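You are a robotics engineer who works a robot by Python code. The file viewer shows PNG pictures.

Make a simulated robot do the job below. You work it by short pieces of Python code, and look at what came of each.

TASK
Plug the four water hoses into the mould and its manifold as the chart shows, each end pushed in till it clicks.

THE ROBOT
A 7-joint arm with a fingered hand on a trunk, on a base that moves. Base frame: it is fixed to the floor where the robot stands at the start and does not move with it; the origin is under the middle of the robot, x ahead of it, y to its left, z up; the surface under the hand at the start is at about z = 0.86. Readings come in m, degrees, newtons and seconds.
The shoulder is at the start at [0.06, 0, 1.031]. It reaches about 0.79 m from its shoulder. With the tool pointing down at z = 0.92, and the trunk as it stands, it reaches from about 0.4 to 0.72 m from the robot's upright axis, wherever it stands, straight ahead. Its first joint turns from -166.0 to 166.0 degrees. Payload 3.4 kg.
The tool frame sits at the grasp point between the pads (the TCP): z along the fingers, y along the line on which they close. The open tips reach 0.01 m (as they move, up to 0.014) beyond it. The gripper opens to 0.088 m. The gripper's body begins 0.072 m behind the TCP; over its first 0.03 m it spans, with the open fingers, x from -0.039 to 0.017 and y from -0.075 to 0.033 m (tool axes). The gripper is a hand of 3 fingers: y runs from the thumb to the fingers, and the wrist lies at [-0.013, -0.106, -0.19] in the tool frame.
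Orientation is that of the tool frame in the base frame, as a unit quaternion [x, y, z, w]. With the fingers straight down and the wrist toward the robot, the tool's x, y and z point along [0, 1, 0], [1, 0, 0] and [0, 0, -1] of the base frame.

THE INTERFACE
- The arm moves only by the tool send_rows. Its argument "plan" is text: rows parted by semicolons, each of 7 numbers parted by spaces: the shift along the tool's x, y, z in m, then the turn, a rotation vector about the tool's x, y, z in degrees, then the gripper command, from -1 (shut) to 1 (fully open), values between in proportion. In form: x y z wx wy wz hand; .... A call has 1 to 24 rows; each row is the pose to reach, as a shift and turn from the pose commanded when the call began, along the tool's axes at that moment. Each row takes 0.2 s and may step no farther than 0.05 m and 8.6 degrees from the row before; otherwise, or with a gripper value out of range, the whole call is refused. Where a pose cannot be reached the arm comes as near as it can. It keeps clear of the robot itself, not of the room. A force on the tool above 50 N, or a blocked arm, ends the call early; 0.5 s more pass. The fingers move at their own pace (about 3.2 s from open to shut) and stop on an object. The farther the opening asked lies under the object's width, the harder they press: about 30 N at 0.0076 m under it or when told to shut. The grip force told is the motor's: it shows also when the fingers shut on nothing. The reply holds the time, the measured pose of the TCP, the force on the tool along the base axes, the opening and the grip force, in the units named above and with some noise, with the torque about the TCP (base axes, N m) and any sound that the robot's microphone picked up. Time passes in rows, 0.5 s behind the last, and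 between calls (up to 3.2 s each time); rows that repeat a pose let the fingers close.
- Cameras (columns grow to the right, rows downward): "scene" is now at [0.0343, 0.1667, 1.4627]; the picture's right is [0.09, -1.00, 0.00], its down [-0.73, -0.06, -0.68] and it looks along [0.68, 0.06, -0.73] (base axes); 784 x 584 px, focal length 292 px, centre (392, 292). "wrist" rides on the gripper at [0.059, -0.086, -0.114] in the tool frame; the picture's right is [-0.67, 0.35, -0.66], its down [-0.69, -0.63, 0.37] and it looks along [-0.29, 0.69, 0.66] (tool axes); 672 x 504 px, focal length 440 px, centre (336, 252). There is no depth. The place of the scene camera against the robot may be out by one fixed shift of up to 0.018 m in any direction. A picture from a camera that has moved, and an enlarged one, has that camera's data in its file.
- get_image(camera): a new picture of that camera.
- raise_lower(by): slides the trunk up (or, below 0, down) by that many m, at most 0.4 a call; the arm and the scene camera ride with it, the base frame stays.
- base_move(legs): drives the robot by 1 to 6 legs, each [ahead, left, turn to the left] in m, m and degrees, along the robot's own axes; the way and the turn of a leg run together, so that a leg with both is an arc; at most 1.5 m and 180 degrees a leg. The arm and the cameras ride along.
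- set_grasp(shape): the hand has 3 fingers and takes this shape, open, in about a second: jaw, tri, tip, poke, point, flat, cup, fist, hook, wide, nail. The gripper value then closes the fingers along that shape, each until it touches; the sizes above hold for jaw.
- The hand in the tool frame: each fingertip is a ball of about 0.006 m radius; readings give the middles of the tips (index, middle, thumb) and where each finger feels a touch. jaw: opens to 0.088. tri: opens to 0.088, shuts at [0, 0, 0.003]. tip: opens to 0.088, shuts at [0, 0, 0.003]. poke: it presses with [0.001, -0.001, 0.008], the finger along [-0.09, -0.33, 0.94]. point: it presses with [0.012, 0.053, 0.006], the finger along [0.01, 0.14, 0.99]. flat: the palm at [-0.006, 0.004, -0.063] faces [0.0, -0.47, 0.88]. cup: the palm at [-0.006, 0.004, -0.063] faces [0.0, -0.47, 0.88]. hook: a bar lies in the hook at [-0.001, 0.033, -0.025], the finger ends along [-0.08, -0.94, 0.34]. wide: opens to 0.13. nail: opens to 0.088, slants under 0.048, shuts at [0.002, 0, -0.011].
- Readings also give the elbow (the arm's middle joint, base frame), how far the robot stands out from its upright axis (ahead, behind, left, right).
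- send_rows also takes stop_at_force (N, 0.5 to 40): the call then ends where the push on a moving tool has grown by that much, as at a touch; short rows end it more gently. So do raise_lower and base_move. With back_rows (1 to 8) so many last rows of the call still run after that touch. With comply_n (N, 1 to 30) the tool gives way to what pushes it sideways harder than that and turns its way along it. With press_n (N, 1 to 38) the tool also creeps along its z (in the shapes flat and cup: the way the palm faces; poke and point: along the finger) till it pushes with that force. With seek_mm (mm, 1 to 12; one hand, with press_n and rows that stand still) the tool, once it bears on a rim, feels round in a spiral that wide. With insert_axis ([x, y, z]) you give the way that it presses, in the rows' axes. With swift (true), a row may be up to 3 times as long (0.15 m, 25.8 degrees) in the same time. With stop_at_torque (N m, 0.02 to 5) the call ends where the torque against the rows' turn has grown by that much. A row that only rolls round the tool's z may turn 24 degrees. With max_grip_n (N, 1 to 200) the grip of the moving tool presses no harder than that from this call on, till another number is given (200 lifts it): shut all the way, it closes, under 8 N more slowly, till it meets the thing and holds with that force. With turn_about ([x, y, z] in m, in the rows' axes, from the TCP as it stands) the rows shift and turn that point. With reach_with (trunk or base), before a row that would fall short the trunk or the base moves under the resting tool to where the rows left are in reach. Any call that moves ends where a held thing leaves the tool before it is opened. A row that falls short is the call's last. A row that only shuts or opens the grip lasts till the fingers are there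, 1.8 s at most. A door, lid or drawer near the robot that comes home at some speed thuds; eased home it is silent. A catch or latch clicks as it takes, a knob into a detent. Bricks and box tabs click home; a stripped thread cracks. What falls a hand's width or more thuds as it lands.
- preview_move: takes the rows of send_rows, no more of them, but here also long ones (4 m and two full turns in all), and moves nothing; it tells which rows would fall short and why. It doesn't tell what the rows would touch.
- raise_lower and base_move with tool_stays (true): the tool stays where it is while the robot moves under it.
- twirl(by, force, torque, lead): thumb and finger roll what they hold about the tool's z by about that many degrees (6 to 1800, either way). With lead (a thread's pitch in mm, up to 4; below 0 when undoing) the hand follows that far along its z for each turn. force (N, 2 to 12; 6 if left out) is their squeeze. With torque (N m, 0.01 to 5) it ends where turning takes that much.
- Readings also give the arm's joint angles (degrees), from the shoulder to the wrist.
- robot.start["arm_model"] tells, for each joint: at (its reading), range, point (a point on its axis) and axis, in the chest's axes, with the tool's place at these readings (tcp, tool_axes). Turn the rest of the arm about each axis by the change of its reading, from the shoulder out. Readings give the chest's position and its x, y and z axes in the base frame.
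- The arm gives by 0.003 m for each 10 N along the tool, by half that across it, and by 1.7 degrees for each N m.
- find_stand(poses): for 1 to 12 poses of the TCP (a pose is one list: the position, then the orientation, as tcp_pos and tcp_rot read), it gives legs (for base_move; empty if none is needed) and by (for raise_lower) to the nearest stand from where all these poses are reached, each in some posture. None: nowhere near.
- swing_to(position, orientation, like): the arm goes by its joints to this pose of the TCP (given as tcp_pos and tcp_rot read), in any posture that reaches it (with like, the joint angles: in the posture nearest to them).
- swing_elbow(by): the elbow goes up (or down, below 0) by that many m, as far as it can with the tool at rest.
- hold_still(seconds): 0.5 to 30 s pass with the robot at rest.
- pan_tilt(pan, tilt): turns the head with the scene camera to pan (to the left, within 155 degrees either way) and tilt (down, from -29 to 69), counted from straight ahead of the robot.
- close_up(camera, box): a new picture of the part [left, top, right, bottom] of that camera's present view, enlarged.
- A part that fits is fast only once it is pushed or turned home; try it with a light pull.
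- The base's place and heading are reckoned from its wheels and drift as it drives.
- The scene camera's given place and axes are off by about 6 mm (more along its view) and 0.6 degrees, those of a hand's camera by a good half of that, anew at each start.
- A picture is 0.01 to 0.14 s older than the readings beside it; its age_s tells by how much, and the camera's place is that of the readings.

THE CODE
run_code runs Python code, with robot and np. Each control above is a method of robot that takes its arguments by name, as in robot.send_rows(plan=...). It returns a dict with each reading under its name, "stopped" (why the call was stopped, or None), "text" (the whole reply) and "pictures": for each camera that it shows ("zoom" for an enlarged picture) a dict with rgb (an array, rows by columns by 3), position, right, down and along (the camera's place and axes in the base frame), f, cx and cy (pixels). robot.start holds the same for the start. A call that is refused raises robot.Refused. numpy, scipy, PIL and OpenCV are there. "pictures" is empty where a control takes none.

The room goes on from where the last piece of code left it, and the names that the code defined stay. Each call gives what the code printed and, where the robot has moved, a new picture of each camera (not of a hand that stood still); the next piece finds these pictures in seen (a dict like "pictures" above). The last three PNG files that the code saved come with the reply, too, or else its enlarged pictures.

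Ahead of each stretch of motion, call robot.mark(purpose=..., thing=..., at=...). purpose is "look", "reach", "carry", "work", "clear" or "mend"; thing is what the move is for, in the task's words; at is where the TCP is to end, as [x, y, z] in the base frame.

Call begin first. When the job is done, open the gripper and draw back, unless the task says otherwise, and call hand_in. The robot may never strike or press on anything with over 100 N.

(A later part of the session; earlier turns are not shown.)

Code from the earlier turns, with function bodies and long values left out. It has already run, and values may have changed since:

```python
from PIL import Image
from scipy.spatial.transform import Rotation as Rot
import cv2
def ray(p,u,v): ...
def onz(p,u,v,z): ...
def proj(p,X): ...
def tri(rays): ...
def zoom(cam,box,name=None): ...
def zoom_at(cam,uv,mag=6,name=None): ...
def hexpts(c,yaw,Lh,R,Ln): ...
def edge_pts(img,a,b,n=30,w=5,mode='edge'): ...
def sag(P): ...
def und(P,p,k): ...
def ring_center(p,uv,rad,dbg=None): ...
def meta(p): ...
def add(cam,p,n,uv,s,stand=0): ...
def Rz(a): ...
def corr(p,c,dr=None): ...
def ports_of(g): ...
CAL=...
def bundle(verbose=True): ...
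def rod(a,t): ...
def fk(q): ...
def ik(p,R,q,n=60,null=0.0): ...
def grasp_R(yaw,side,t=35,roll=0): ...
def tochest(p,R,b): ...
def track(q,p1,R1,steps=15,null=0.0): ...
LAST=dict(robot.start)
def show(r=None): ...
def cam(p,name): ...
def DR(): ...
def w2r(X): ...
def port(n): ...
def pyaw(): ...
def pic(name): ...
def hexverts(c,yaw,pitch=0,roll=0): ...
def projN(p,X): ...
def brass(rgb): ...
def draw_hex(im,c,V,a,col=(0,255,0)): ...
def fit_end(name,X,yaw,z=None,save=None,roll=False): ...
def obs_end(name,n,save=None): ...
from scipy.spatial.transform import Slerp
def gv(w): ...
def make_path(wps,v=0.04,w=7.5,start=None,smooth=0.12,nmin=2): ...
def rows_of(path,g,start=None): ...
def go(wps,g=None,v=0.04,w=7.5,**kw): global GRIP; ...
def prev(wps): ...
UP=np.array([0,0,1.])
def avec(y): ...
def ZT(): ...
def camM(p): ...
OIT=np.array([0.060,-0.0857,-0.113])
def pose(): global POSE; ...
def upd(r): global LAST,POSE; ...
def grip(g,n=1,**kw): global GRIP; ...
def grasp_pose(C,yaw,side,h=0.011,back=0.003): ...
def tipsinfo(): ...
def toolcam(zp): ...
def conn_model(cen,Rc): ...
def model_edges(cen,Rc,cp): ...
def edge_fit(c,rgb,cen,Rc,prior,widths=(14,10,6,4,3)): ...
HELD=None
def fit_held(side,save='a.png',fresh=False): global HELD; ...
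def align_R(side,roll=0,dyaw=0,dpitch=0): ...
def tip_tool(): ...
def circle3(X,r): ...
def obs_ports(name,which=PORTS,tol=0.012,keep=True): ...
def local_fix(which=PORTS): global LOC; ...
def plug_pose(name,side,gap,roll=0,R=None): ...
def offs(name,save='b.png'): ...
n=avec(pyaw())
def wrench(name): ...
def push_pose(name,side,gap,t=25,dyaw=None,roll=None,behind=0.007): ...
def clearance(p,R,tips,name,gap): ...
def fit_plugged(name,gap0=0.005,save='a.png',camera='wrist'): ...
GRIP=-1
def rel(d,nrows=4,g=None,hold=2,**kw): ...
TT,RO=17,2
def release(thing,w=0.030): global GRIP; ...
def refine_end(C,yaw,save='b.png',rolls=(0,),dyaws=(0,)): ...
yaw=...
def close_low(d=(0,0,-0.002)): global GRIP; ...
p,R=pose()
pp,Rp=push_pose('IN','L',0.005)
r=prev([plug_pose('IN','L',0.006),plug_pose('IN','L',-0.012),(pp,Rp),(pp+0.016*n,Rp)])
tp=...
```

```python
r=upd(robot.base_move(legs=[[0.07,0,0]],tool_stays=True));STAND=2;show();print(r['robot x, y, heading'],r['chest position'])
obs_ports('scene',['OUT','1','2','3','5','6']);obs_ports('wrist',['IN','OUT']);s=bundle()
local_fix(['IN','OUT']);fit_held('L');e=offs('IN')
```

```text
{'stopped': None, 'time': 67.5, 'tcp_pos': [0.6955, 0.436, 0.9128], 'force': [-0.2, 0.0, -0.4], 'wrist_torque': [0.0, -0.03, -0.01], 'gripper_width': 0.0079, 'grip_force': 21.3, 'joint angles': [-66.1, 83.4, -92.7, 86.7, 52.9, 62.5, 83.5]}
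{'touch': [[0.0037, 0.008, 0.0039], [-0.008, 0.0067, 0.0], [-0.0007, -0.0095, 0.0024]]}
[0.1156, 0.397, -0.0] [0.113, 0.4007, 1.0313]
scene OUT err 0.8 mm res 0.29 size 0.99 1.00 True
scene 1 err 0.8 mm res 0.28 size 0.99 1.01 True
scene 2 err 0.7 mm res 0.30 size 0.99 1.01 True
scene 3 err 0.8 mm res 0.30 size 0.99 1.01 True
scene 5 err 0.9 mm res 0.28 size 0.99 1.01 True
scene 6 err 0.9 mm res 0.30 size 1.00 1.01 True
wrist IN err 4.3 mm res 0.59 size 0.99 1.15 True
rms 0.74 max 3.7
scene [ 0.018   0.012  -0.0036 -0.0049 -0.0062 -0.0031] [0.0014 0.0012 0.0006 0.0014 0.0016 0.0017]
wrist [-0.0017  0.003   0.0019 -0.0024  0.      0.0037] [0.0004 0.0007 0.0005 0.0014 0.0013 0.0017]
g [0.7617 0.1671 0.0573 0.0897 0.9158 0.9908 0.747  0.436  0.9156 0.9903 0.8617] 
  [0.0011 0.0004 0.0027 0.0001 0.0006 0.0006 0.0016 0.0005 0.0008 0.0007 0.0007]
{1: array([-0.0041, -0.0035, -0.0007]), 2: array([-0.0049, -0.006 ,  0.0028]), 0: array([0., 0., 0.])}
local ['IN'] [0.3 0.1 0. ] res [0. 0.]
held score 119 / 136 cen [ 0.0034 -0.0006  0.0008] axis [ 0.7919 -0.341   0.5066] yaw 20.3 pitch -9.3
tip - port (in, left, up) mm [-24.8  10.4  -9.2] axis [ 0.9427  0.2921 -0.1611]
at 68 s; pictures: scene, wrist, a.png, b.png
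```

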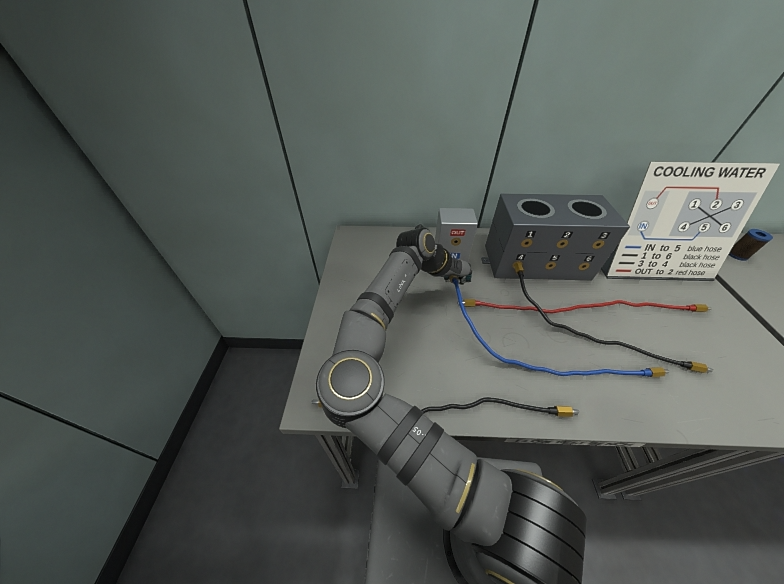

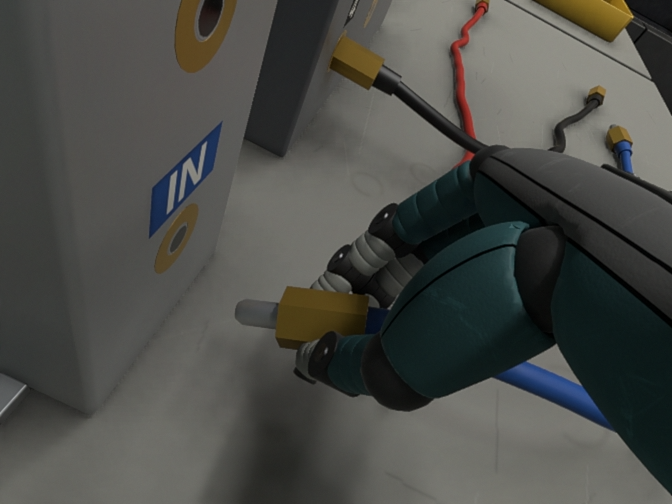

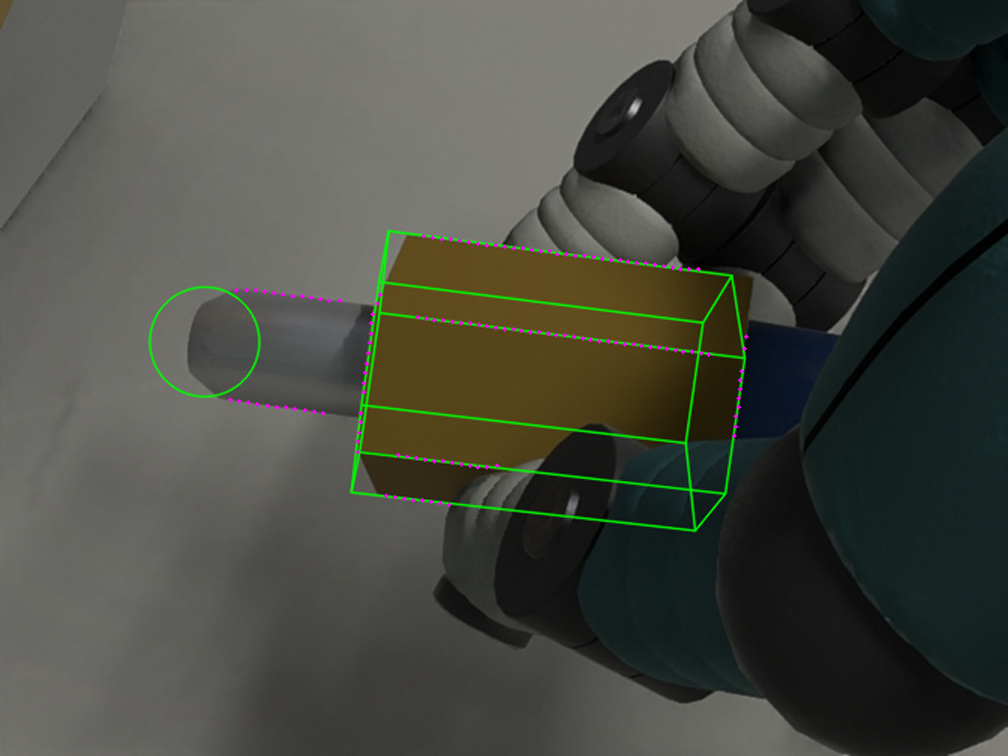

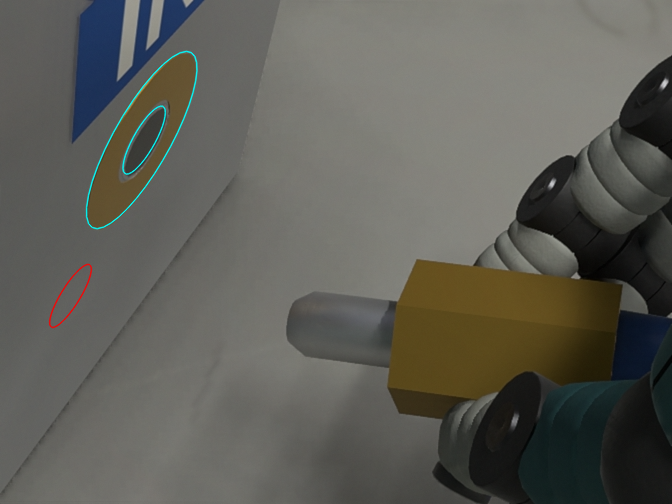

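```python
LN=0.0163
def fit_held(side,save='a.png',fresh=False):
    global HELD
    zp=zoom_at('wrist',(310,320) if side=='L' else (345,325),2.8);c=toolcam(zp);ft=np.array(LAST['fingertips']);mid=(ft[:2].mean(0)+ft[2])/2
    def prior(cen,Rc):
        a=Rc[:,0];q=cen+a*((mid-cen)@a);return [(q[1]-mid[1])/0.0008]*4
    cands=[]
    if HELD is not None and not fresh: cands+=[HELD,(HELD[0]-0.004*HELD[1][:,0],HELD[1])]
    else:
        G=grasp_R(0,side,TT+(8 if side=='L' else 0),RO).T
        n_,lab,stt,ce=cv2.connectedComponentsWithStats(brass(zp['rgb']));k=min([i for i in range(1,n_) if stt[i,4]>3000],key=lambda i:np.linalg.norm(ce[i]-proj(c,mid)))
        o,d=ray(c,*ce[k]);c0=o+d*(mid[1]-o[1])/d[1]
        for cc in (c0,c0+c['down']*0.0015):
            for ro in (0,20,40):
                for yw in (-7,3,13): cands.append((cc,G@Rz(yw if side=='L' else -yw)@rod([1,0,0],np.radians(ro))))
    res=max((edge_fit(c,zp['rgb'],a,b,prior,widths=(22,14,10,6,4,3)) for a,b in cands),key=lambda r:r[2])
    for rep in range(2):
        ax=np.cross(res[1][:,0],res[0]-c['position']);ax/=np.linalg.norm(ax)
        res=max((edge_fit(c,zp['rgb'],res[0]+k*res[1][:,0],rod(ax,np.radians(t))@res[1],prior) for t in ((-20,-10,0,10,20) if rep==0 else (-5,0,5)) for k in ((-.0015,0,.0015) if rep==0 else (0,))),key=lambda r:r[2])
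    cen,Rc,sc,Us=res;HELD=(cen,Rc)
    im=zp['rgb'].copy();draw_hex(im,c,*conn_model(cen,Rc))
    for u in Us: cv2.circle(im,tuple(u.astype(int)),1,(255,0,255),-1)
    Image.fromarray(im).save(save)
    p,R=pose();a=R@Rc[:,0];print('held score',sc,'/',len(Us),'cen',cen,'axis',Rc[:,0],'yaw %.1f pitch %.1f'%(np.degrees(np.arctan2(a[1],a[0])),np.degrees(np.arcsin(a[2]))))
    print('  tips in plug frame',((ft-cen)@Rc*1e3).round(1).tolist())
fit_held('L');print(LAST['fingertips'])
```

```text
held score 144 / 148 cen [ 0.0028 -0.0012 -0.0013] axis [ 0.7161 -0.2078  0.6663] yaw 12.9 pitch -19.7
  tips in plug frame [[2.8, -13.0, 1.5], [-9.5, -10.0, -9.0], [1.9, 10.1, -6.5]]
[[0.0058, 0.0109, 0.0035], [-0.0103, 0.0083, 0.0016], [-0.0003, -0.0127, 0.0014]]
at 68 s; pictures: a.png
```

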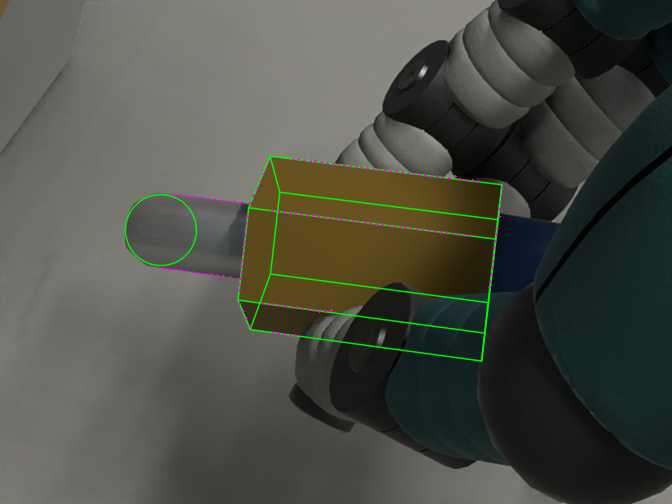

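```python
r=go([plug_pose('IN','L',0.007)],v=0.01,w=5);print(r['fingertips'])
local_fix(['IN','OUT']);fit_held('L');e=offs('IN')
```

```text
7 rows; miss mm [-1.3  0.9 -0.4] deg [-0.   0.1  0. ]
{'stopped': None, 'time': 70.2, 'tcp_pos': [0.7146, 0.4354, 0.9139], 'force': [-0.1, 0.5, 0.2], 'wrist_torque': [0.02, -0.01, 0.04], 'gripper_width': 0.0086, 'grip_force': 20.7, 'joint angles': [-70.7, 93.4, -95.3, 90.5, 55.9, 54.1, 105.3]}
{'touch': [[0.0037, 0.0083, 0.0036], [-0.0077, 0.005, 0.0002], [0.0016, -0.0101, 0.0023]], "joints allow a turn about the tool's z of": [100.0, -360.0]}
[[0.0058, 0.0109, 0.0035], [-0.0079, 0.008, 0.0024], [0.0001, -0.0134, 0.0019]]
local ['IN', 'OUT'] [-1.   0.2 -0.7] res [ 0.  -0.2 -0.1  0. ]
held score 132 / 134 cen [ 0.004  -0.0012 -0.0013] axis [ 0.73   -0.1095  0.6747] yaw -2.6 pitch 0.1
  tips in plug frame [[3.2, -12.7, 1.6], [-7.2, -11.3, -7.8], [0.6, 10.1, -8.5]]
tip - port (in, left, up) mm [-6.3 -2.4  1.1] axis [ 0.995  -0.0995  0.0012]
at 70 s; pictures: scene, wrist, a.png, b.png
```

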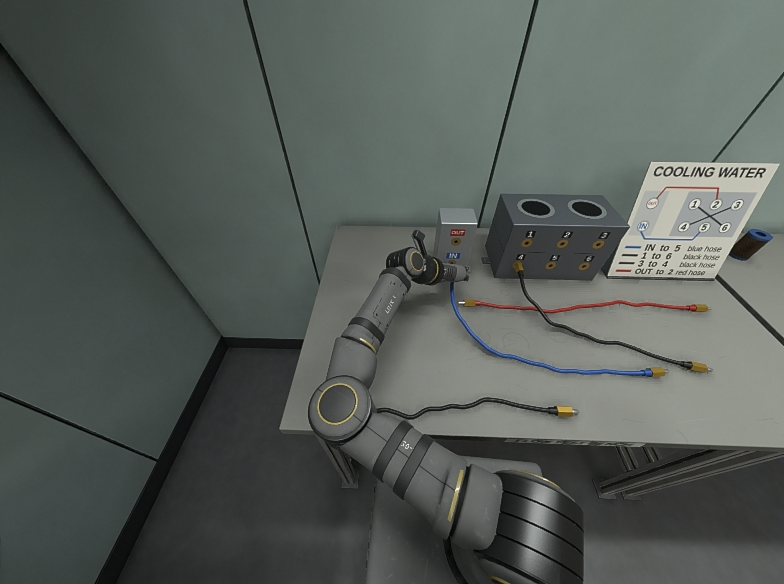

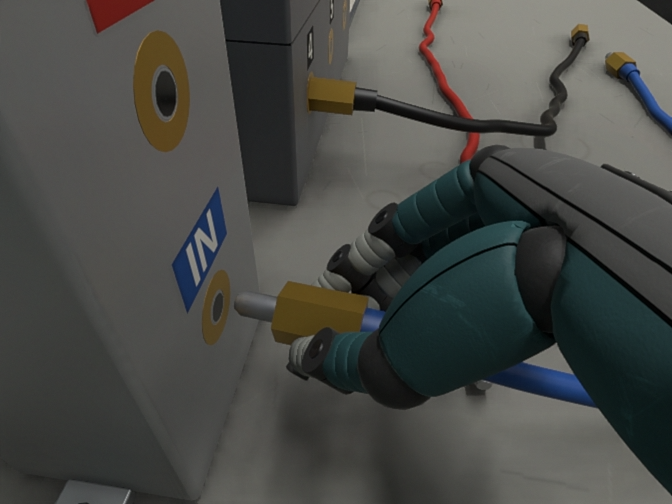

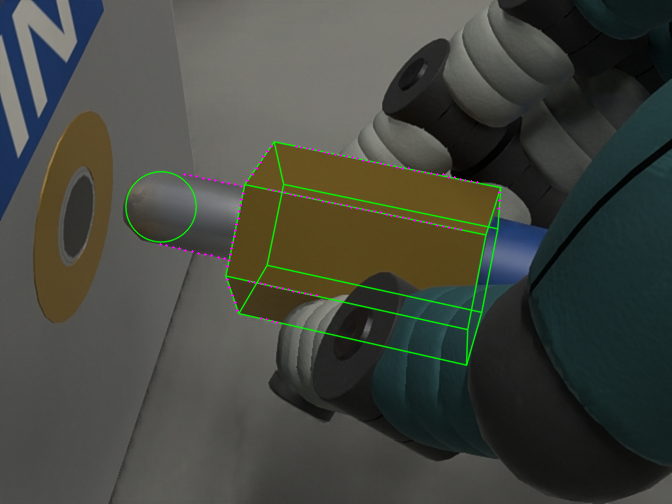

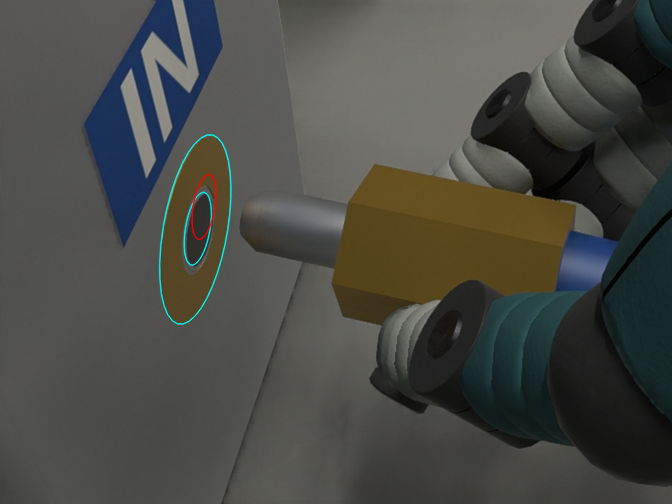

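```python
def feed(name,side,roll=0,frac=0.6,F=10,depth=0.020):
    p,R=pose();R2=Slerp([0,1],Rot.from_matrix([R,align_R(side,roll)]))(frac).as_matrix()
    robot.mark(purpose='work',thing='push hose end into port '+name,at=plug_pose(name,side,-0.016,R=R2)[0].tolist())
    r=go([plug_pose(name,side,0.003,R=R2),plug_pose(name,side,-depth,R=R2)],v=0.003,w=2.5,stop_at_force=F);wrench(name);return r
r=feed('IN','L')
local_fix(['OUT']);fit_held('L');e=offs('IN')
```

```text
12 rows; miss mm [-7.1 -1.6 -0.4] deg [-0.2 -0.2 -0.3]
{'stopped': "stopped in row 12: the force on the tool changed by as much as was asked; the commanded pose now lies on the row's line, as far along as the tool got", 'time': 73.0, 'tcp_pos': [0.7344, 0.4376, 0.9129], 'force': [-3.8, -0.2, -0.2], 'wrist_torque': [0.02, -0.03, 0.04], 'gripper_width': 0.0075, 'grip_force': 29.9, 'joint angles': [-67.8, 92.3, -94.2, 87.4, 56.6, 51.2, 103.1]}
{'touch': [[0.0045, 0.0073, 0.0042], [-0.0079, 0.0059, 0.0001], [-0.0007, -0.0094, 0.0026]], "joints allow a turn about the tool's z of": [100.0, -360.0], 'stopped in row 12': "the force on the tool changed by as much as was asked; the commanded pose now lies on the row's line, as far along as the tool got"}
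on plug: F [ 3.8 -0.   0.2] M about socket [-0.019  0.018 -0.037]
local ['OUT'] [-1.4 -0.  -1.4] res [-0.1 -0.1]
held score 122 / 129 cen [ 0.0029 -0.0002 -0.0017] axis [ 0.7293 -0.1927  0.6566] yaw 5.4 pitch 1.0
  tips in plug frame [[3.4, -12.0, 1.6], [-7.2, -9.4, -8.8], [1.5, 9.1, -9.8]]
tip - port (in, left, up) mm [11.9  0.5  0.3] axis [0.9991 0.0388 0.0171]
at 73 s; pictures: scene, wrist, a.png, b.png
```

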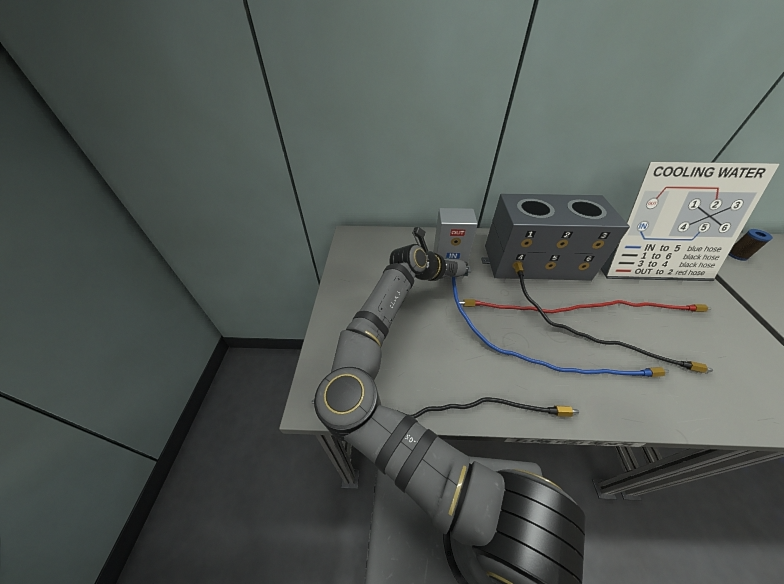

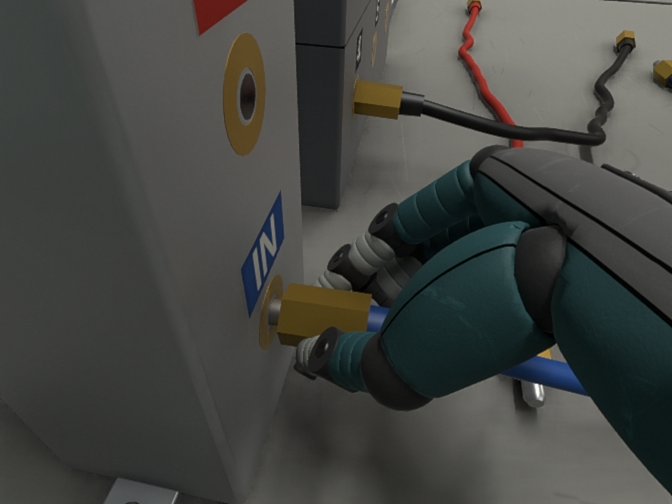

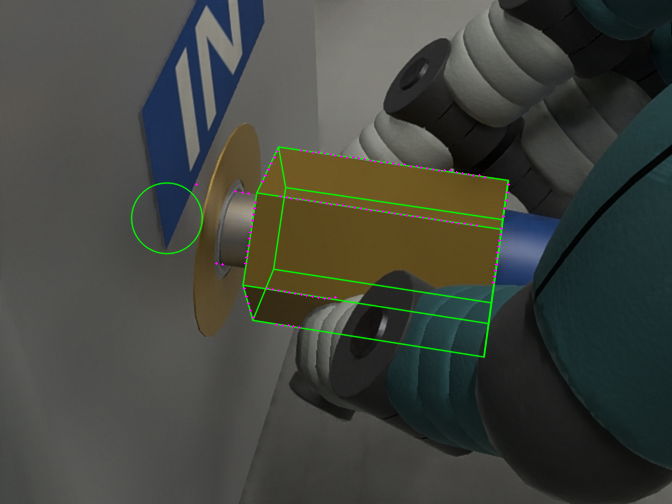

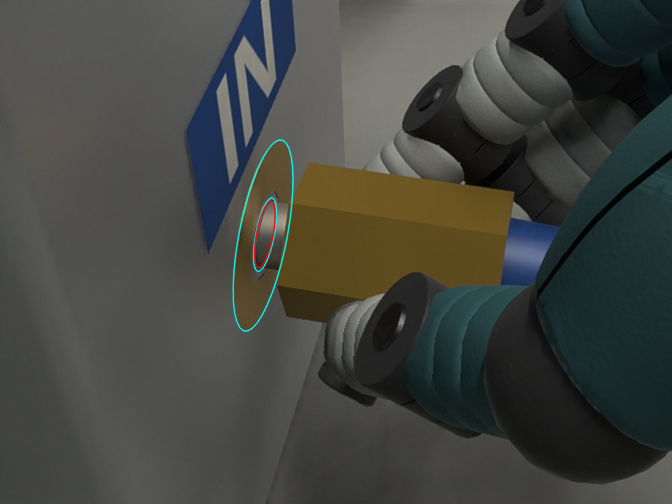

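```python
p,R=pose();n=avec(pyaw())
r=go([(p+0.014*n+[0,0.001,-0.001],R)],v=0.004,stop_at_force=26);wrench('IN');print(r['fingertips'])
z=zoom_at('wrist',(300,320),3,'a.png')
```

```text
6 rows; miss mm [-5.9  0.4  2.2] deg [ 0.1  0.1 -0.4]
{'stopped': None, 'time': 74.9, 'tcp_pos': [0.7415, 0.4391, 0.9123], 'force': [-19.1, -1.6, 1.7], 'wrist_torque': [0.03, 0.0, -0.17], 'gripper_width': 0.0083, 'grip_force': 30.1, 'joint angles': [-65.3, 92.4, -94.4, 83.5, 55.8, 52.5, 104.9]}
{'touch': [[0.0036, 0.0087, 0.0036], [-0.0062, 0.0059, 0.0021], [-0.0044, -0.0075, 0.0014]], "joints allow a turn about the tool's z of": [100.0, -360.0], 'heard': 'snap'}
on plug: F [19.2  0.6 -1.7] M about socket [-0.03  -0.098  0.141]
[[0.0058, 0.0109, 0.0035], [-0.0086, 0.0094, 0.003], [-0.004, -0.011, 0.0012]]
at 75 s; pictures: scene, wrist, a.png
```

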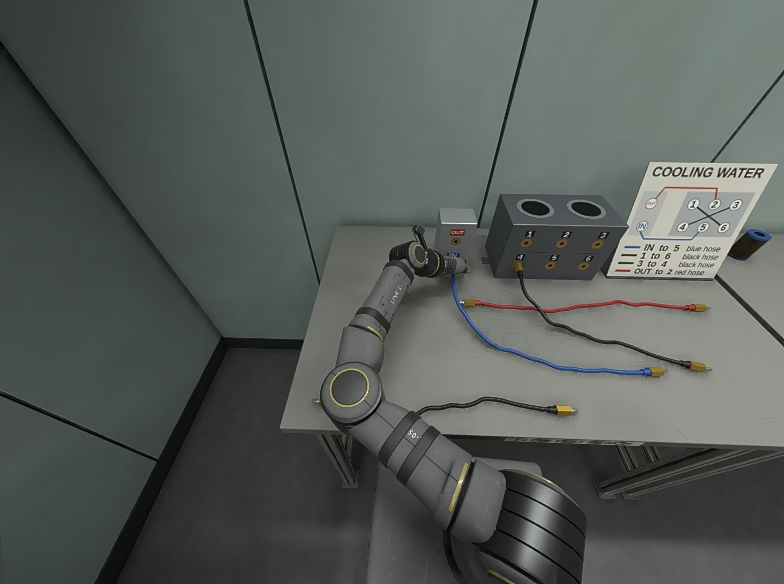

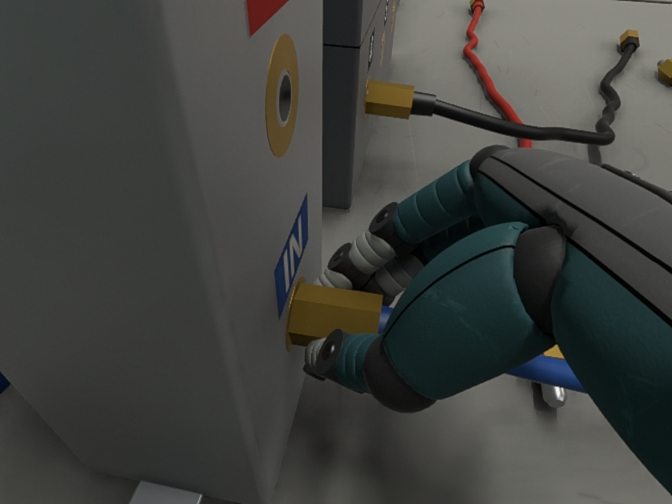

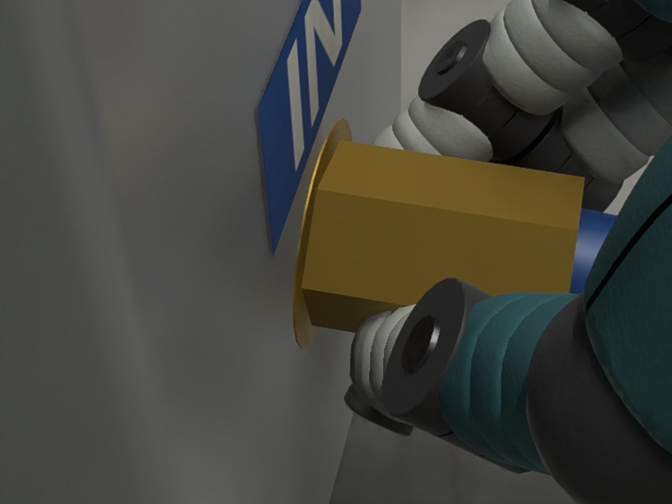

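```python
def pull(name,d=0.013):
    n=avec(pyaw());robot.mark(purpose='work',thing='light pull on the hose end in port '+name,at=(pose()[0]-0.004*n).tolist())
    r=rel(-d*n+[0,0,0.001]);wrench(name);return r
r=pull('IN');z=zoom_at('wrist',(300,320),3,'a.png')
if r['mean force'][0]>1.0:
    release('blue hose end in IN')
    C=w2r(CAL['free']['e0redL']);yaw=92.8
    pg,Rg=grasp_pose(C,yaw,'L',h=0.009,back=0.004)
    robot.mark(purpose='reach',thing='left end of the red hose',at=pg.tolist())
    r=go([(pg+[0,-0.02,0.085],grasp_R(yaw-12,'L',TT,RO)),(pg+[0,-0.012,0.04],Rg)],v=0.025,w=7.5)
    C1,y1,sc=refine_end(C,yaw)
```

```text
{'stopped': None, 'time': 76.5, 'tcp_pos': [0.7392, 0.4385, 0.9126], 'force': [9.3, -1.1, 1.8], 'wrist_torque': [-0.03, -0.1, -0.03], 'gripper_width': 0.0078, 'grip_force': 30.4, 'joint angles': [-67.3, 92.2, -94.1, 86.3, 56.0, 51.0, 103.9]}
{'mean force': [9.03, -1.96, 1.94], 'touch': [[0.0054, 0.0087, 0.0038], [-0.0074, 0.0053, -0.0001], [-0.0014, -0.0083, 0.0009]], "joints allow a turn about the tool's z of": [100.0, -360.0]}
on plug: F [-8.9  2.4 -1.9] M about socket [ 0.047  0.101 -0.018]
{'stopped': None, 'time': 80.0, 'tcp_pos': [0.7078, 0.4412, 0.9423], 'force': [0.1, 0.3, 0.3], 'wrist_torque': [0.03, 0.0, 0.06], 'gripper_width': 0.0302, 'grip_force': 0.0, 'joint angles': [-73.3, 88.6, -95.9, 94.2, 54.5, 51.8, 100.0]}
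{"joints allow a turn about the tool's z of": [110.0, -360.0]}
16 rows; miss mm [ 1.1 -0.4  1.6] deg [ 0.1 -0.2  0.1]
{'stopped': None, 'time': 83.7, 'tcp_pos': [0.6523, 0.3742, 0.9135], 'force': [-0.5, -0.5, -0.2], 'wrist_torque': [0.0, 0.02, 0.03], 'gripper_width': 0.0302, 'grip_force': 0.0, 'joint angles': [-15.5, 24.4, -34.7, 109.4, 76.4, 37.7, -69.4]}
{"joints allow a turn about the tool's z of": [150.0, -120.0]}
refined [0.6534 0.3923 0.8697] shift mm [ 1.6  0.3 -1. ] ypr [93.8 -0.4  0.2] score 147 148
at 84 s; pictures: scene, wrist, a.png, b.png
```

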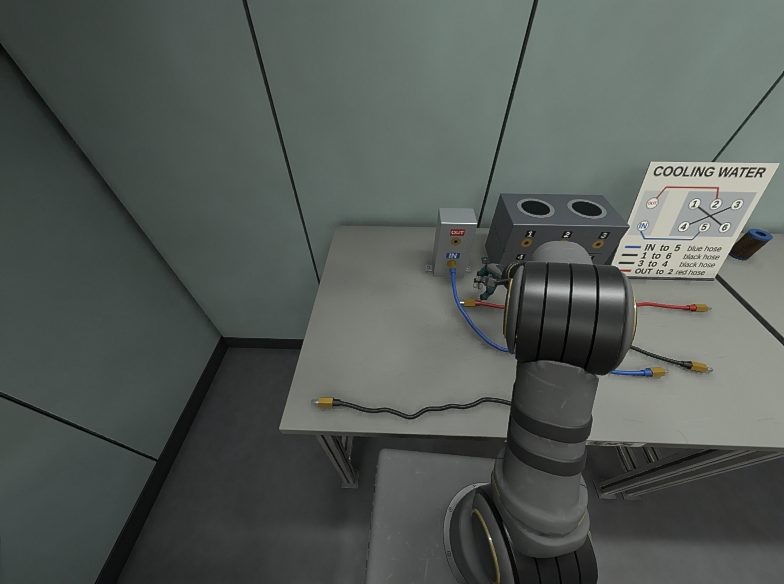

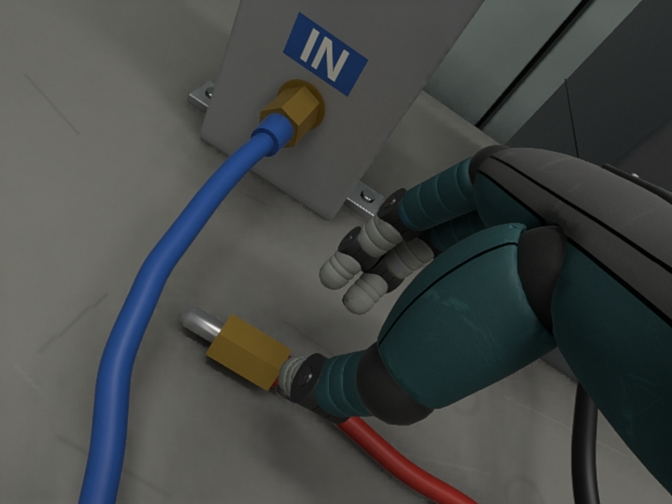

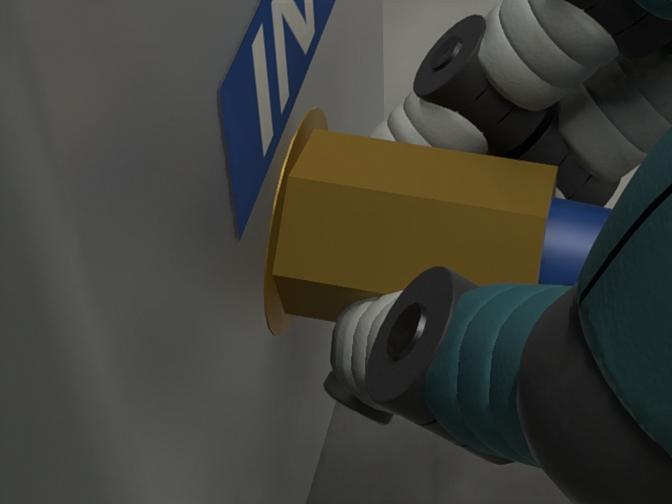

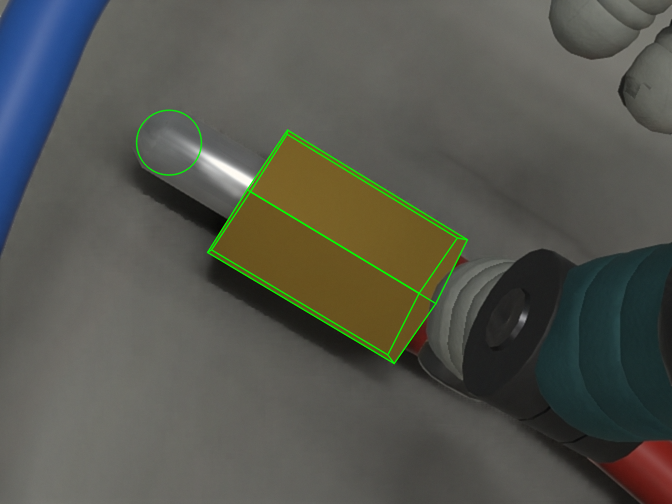

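```python
C=C1;yaw=(yaw+y1)/2
pg,Rg=grasp_pose(C,yaw,'L',h=0.005,back=0.005);pg-=0.001*Rg[:,1]
r=go([(pg+UP*0.022,Rg),(pg,Rg)],v=0.005,stop_at_force=6);print(pose()[0]);tipsinfo()
z=zoom_at('wrist',(290,330),2.5,'b.png')
if r['stopped'] and pose()[0][2]<0.8745:
    close_low();fit_held('L',fresh=True)
```

```text
12 rows; miss mm [ 2.2 -1.7  4.2] deg [ 0.1 -0.1  0.1]
{'stopped': "stopped in row 12: the force on the tool changed by as much as was asked; the commanded pose now lies on the row's line, as far along as the tool got", 'time': 86.9, 'tcp_pos': [0.6538, 0.3863, 0.8716], 'force': [-0.5, 0.3, 2.2], 'wrist_torque': [-0.02, -0.02, 0.0], 'gripper_width': 0.0302, 'grip_force': 0.0, 'joint angles': [-13.0, 29.3, -30.1, 110.7, 86.3, 35.4, -79.2]}
{'touch': [None, [-0.0129, 0.0186, 0.0101], None], "joints allow a turn about the tool's z of": [20.0, -120.0], 'stopped in row 12': "the force on the tool changed by as much as was asked; the commanded pose now lies on the row's line, as far along as the tool got"}
[0.6557 0.3856 0.8709]
tip heights [np.float64(0.0105), np.float64(0.0064), np.float64(0.0081)] touch heights [None, np.float64(-0.0019), None]
{'stopped': None, 'time': 89.4, 'tcp_pos': [0.6525, 0.3851, 0.8717], 'force': [0.0, 0.4, 3.6], 'wrist_torque': [-0.02, -0.03, 0.01], 'gripper_width': 0.012, 'grip_force': 29.8, 'joint angles': [-13.0, 29.3, -30.0, 111.0, 86.6, 35.3, -79.7]}
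{'mean force': [1.01, 0.07, 4.62], 'touch': [[0.0062, 0.0097, 0.0046], [-0.009, 0.0108, 0.0033], [-0.0005, -0.0076, 0.0018]], "joints allow a turn about the tool's z of": [20.0, -120.0]}
[[0.0068, 0.0117, 0.004], [-0.01, 0.0136, 0.0019], [-0.0022, -0.0112, 0.0008]] [0.6532 0.3859 0.87  ]
tip heights [np.float64(0.0086), np.float64(0.0058), np.float64(0.0082)] touch heights [np.float64(0.0078), np.float64(0.0046), np.float64(0.0078)]
held score 141 / 143 cen [0.0067 0.0001 0.0011] axis [ 0.9075 -0.2588  0.3309] yaw 108.4 pitch -3.5
  tips in plug frame [[-2.0, -11.8, 0.6], [-18.4, -10.5, -3.7], [-5.3, 11.8, -6.3]]
at 89 s; pictures: scene, wrist, b.png, a.png
```

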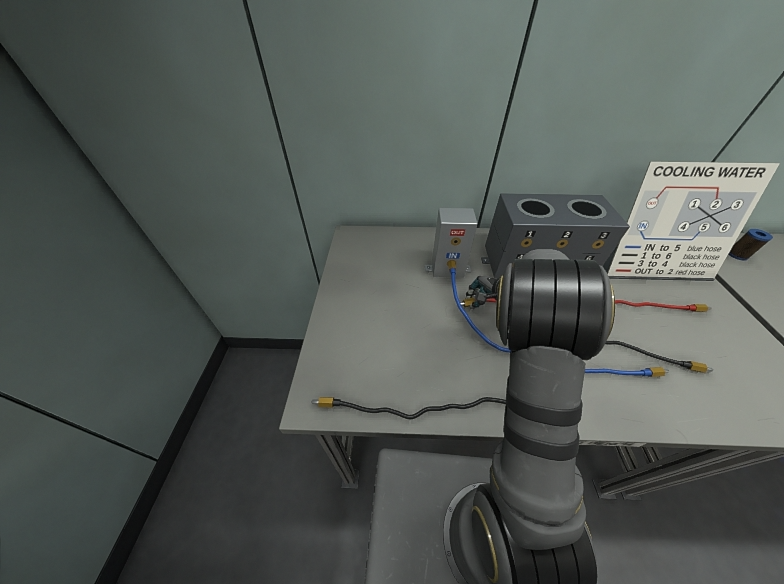

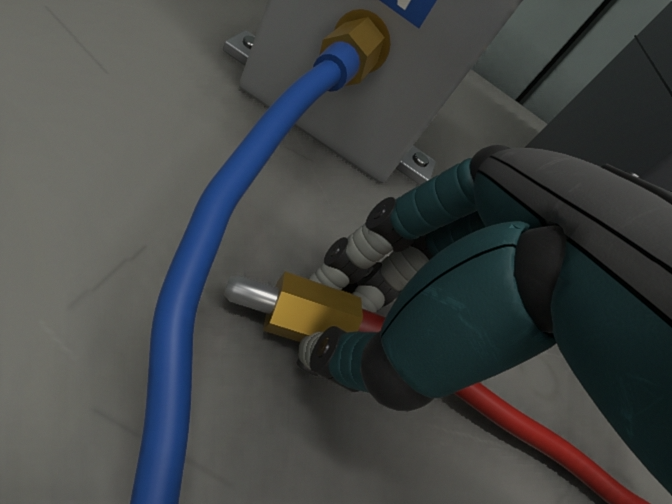

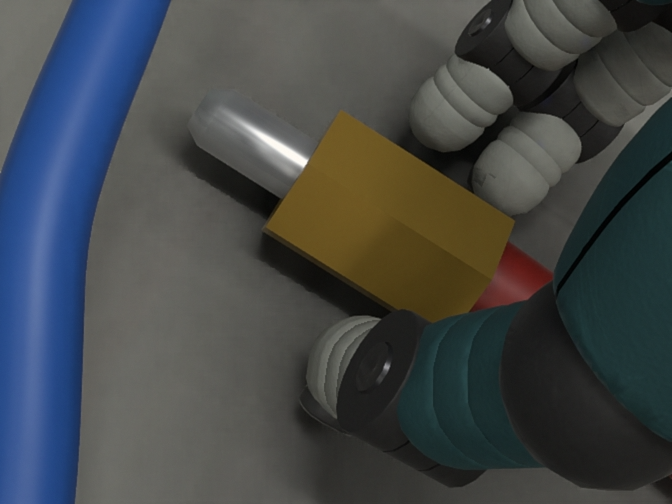

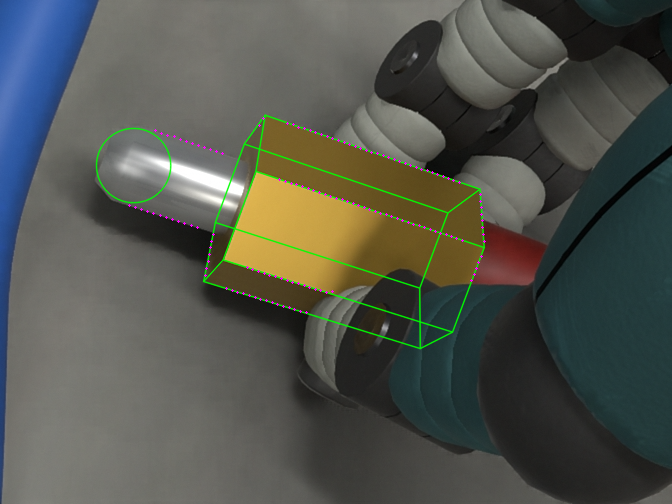

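```python
LOC=np.zeros(3);p,R=pose();tp=plug_pose('OUT','L',0.022)
robot.mark(purpose='carry',thing='red hose end to OUT',at=tp[0].tolist())
r=go([(p+[0,-0.014,0.045],grasp_R(yaw-8,'L',TT,RO)),(np.array([0.66,0.395,0.975]),grasp_R(45,'L',18)),tp],v=0.02,w=7);print(r['fingertips'])
local_fix(['OUT','1','2','3']);fit_held('L',fresh=True);e=offs('OUT')
```

```text
19 rows; miss mm [ 1.5  1.2 -1.1] deg [-0.2  0.4  0.1]
{'stopped': None, 'time': 93.7, 'tcp_pos': [0.6971, 0.4391, 0.9874], 'force': [0.5, -0.8, 0.2], 'wrist_torque': [-0.02, -0.08, 0.01], 'gripper_width': 0.0116, 'grip_force': 20.6, 'joint angles': [-57.0, 71.3, -90.1, 67.3, 34.8, 80.4, 97.8]}
{'touch': [[0.0031, 0.0088, 0.0038], [-0.0063, 0.0102, 0.0026], [-0.0003, -0.0105, 0.0018]], "joints allow a turn about the tool's z of": [40.0, -100.0]}
[[0.0036, 0.0116, 0.0039], [-0.0091, 0.0115, 0.0012], [-0.0005, -0.0132, 0.001]]
local [] [0. 0. 0.] res []
held score 134 / 137 cen [ 0.007  -0.001   0.0025] axis [ 0.9112 -0.1846  0.3682] yaw -1.1 pitch -2.4
  tips in plug frame [[-4.8, -12.1, 0.8], [-17.4, -10.4, -2.0], [-5.1, 12.4, -5.1]]
tip - port (in, left, up) mm [-19.6  -0.2  -3.6] axis [ 0.9964 -0.074  -0.0414]
at 94 s; pictures: scene, wrist, a.png, b.png
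```

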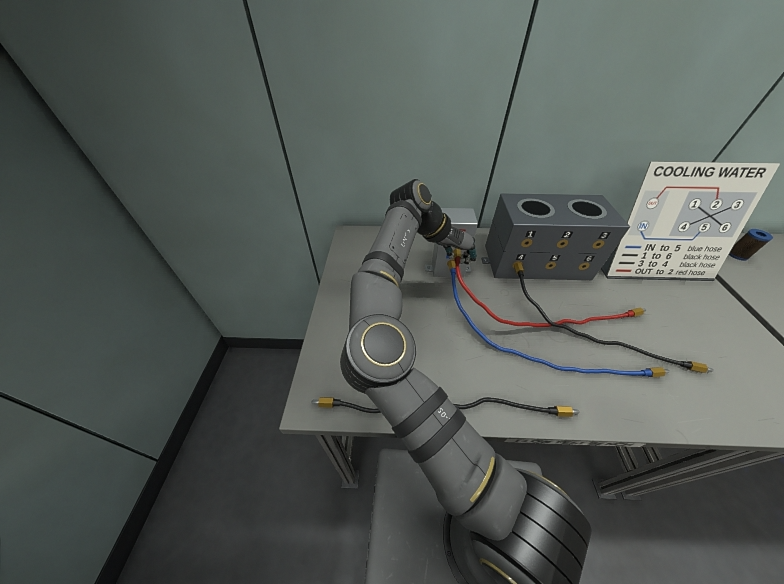

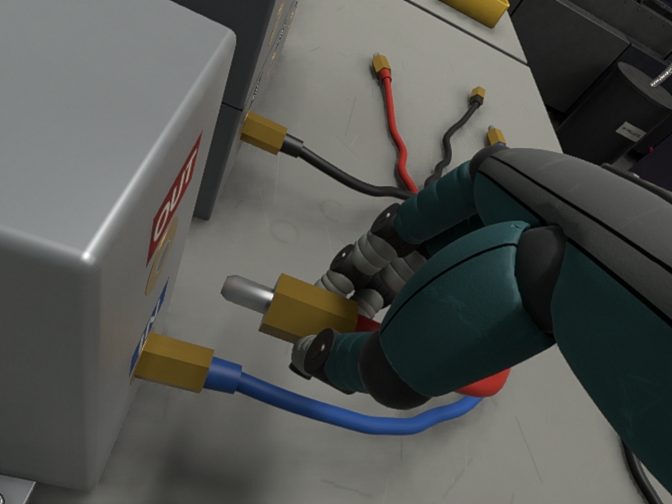

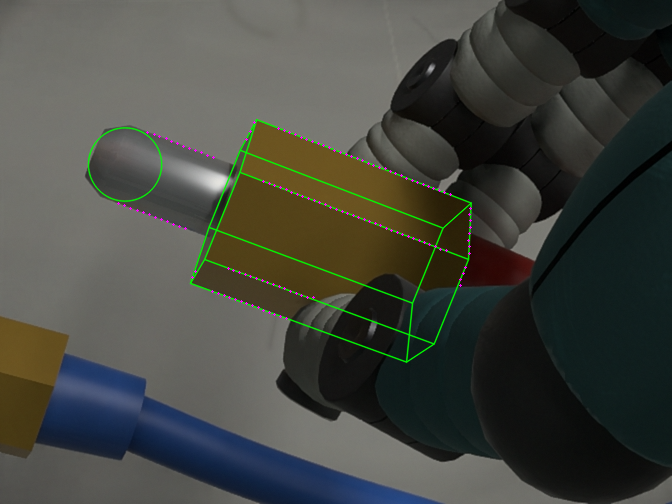

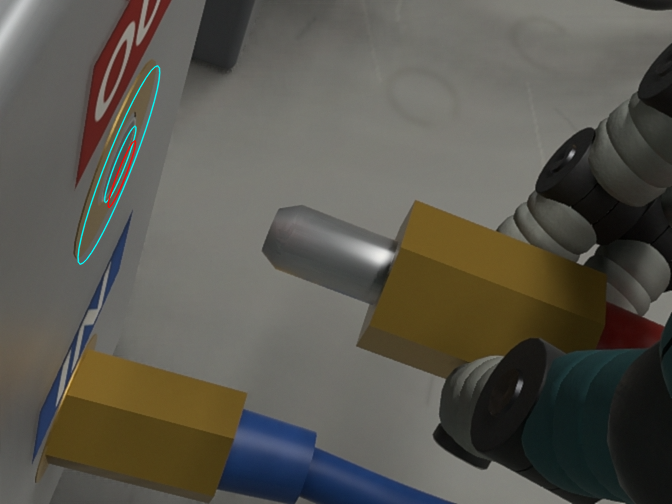

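```python
LOC=np.array([0.0005,-0.0004,0.0002])
r=go([plug_pose('OUT','L',0.006)],v=0.008,w=3);print(r['fingertips'])
fit_held('L');e=offs('OUT')
```

```text
4 rows; miss mm [-1.7 -0.5 -1.4] deg [-0.  -0.1 -0.3]
{'stopped': None, 'time': 94.9, 'tcp_pos': [0.7086, 0.4369, 0.9899], 'force': [0.2, 0.1, -0.5], 'wrist_torque': [0.02, -0.02, 0.04], 'gripper_width': 0.0124, 'grip_force': 20.8, 'joint angles': [-57.5, 70.8, -89.9, 69.1, 35.5, 74.9, 95.4]}
{'touch': [[0.003, 0.009, 0.0043], [-0.0063, 0.0096, 0.0013], [0.0002, -0.0101, 0.0029]], "joints allow a turn about the tool's z of": [40.0, -90.0]}
[[0.0036, 0.0116, 0.0039], [-0.0091, 0.0115, 0.0012], [-0.0005, -0.0132, 0.001]]
held score 135 / 142 cen [ 0.007  -0.001   0.0024] axis [ 0.9094 -0.1814  0.3743] yaw 2.7 pitch -0.3
  tips in plug frame [[-4.9, -12.2, 0.8], [-17.4, -10.6, -2.1], [-5.2, 12.3, -5.3]]
tip - port (in, left, up) mm [-7.6 -0.7 -1.5] axis [ 1.     -0.0077 -0.0054]
at 95 s; pictures: scene, wrist, a.png, b.png
```

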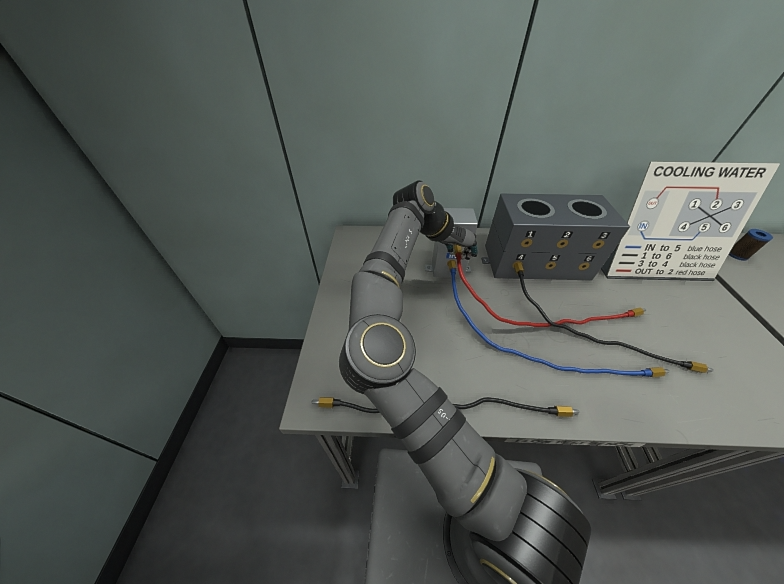

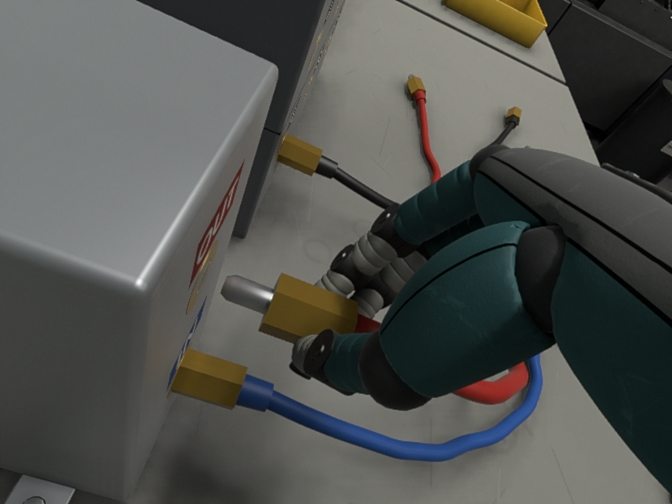

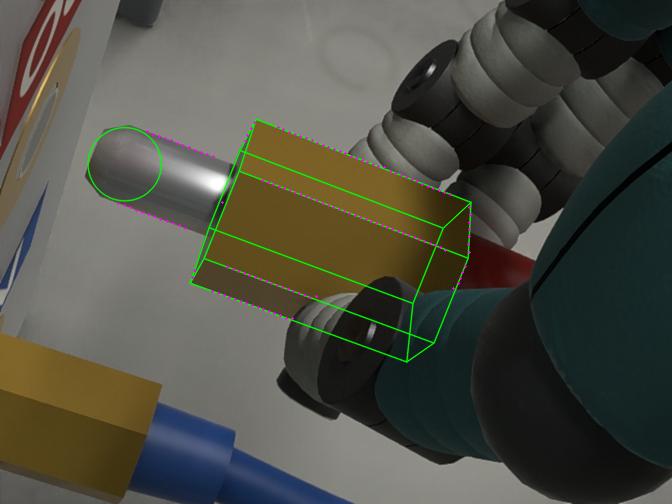

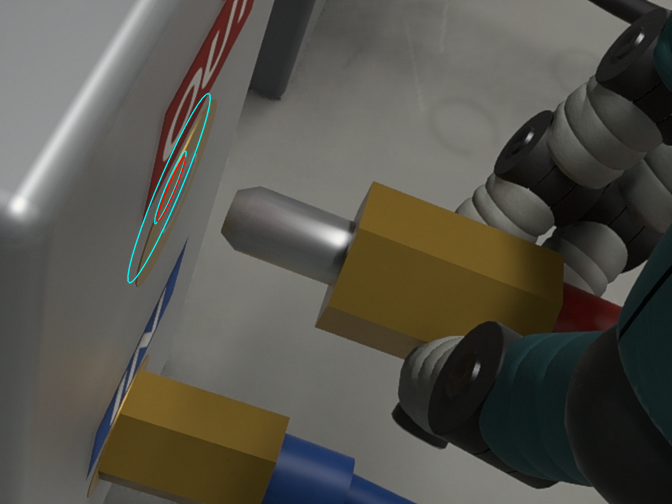

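```python
LOC=np.array([-0.0005,-0.0005,-0.0004])
def depth(name):
    p,R=pose();return (p+R@tip_tool()-port(name)-LOC)@avec(pyaw())
def press(name,side,d=0.014,dn=0.0015,F=28):
    p,R=pose();n=avec(pyaw())
    r=go([(p+d*n+[0,0.001 if side=='L' else -0.001,-dn],R)],v=0.004,stop_at_force=F);wrench(name);print(r['fingertips']);return r
r=feed('OUT','L');print('depth',depth('OUT'))
z=zoom_at('wrist',(300,320),3,'b.png')
if depth('OUT')>0.009 and 'heard' not in r:
    r=press('OUT','L')
z=zoom_at('wrist',(300,320),3,'a.png')
```

```text
11 rows; miss mm [-7.9 -1.5 -0.2] deg [-0.1 -0.2 -0.3]
{'stopped': "stopped in row 10: the force on the tool changed by as much as was asked; the commanded pose now lies on the row's line, as far along as the tool got", 'time': 97.5, 'tcp_pos': [0.726, 0.4356, 0.9913], 'force': [-3.0, -2.6, -0.4], 'wrist_torque': [0.02, 0.01, -0.05], 'gripper_width': 0.0119, 'grip_force': 30.2, 'joint angles': [-52.4, 71.5, -88.4, 61.5, 35.5, 76.9, 97.3]}
{'touch': [[0.0043, 0.0094, 0.0044], [-0.0075, 0.0113, 0.0018], [-0.001, -0.0097, 0.0008]], "joints allow a turn about the tool's z of": [30.0, -90.0], 'stopped in row 10': "the force on the tool changed by as much as was asked; the commanded pose now lies on the row's line, as far along as the tool got"}
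on plug: F [3.1 2.4 0.4] M about socket [-0.019  0.001 -0.025]
depth 0.011991402367983715
6 rows; miss mm [-4.9  0.2  2.3] deg [-0.   0.2 -0.4]
{'stopped': None, 'time': 99.1, 'tcp_pos': [0.736, 0.4392, 0.9924], 'force': [-14.9, -2.4, 0.7], 'wrist_torque': [0.0, -0.11, -0.17], 'gripper_width': 0.0119, 'grip_force': 29.6, 'joint angles': [-48.4, 72.2, -87.4, 55.0, 35.7, 79.4, 99.2]}
{'touch': [[0.0032, 0.0098, 0.0047], [-0.0093, 0.0125, 0.001], [-0.004, -0.0067, -0.0013]], "joints allow a turn about the tool's z of": [20.0, -90.0], 'heard': 'snap'}
on plug: F [15.   1.6 -0.7] M about socket [0.006 0.091 0.128]
[[0.0042, 0.0135, 0.0042], [-0.0089, 0.0148, 0.0034], [-0.0046, -0.0104, 0.0006]]
at 99 s; pictures: scene, wrist, b.png, a.png
```

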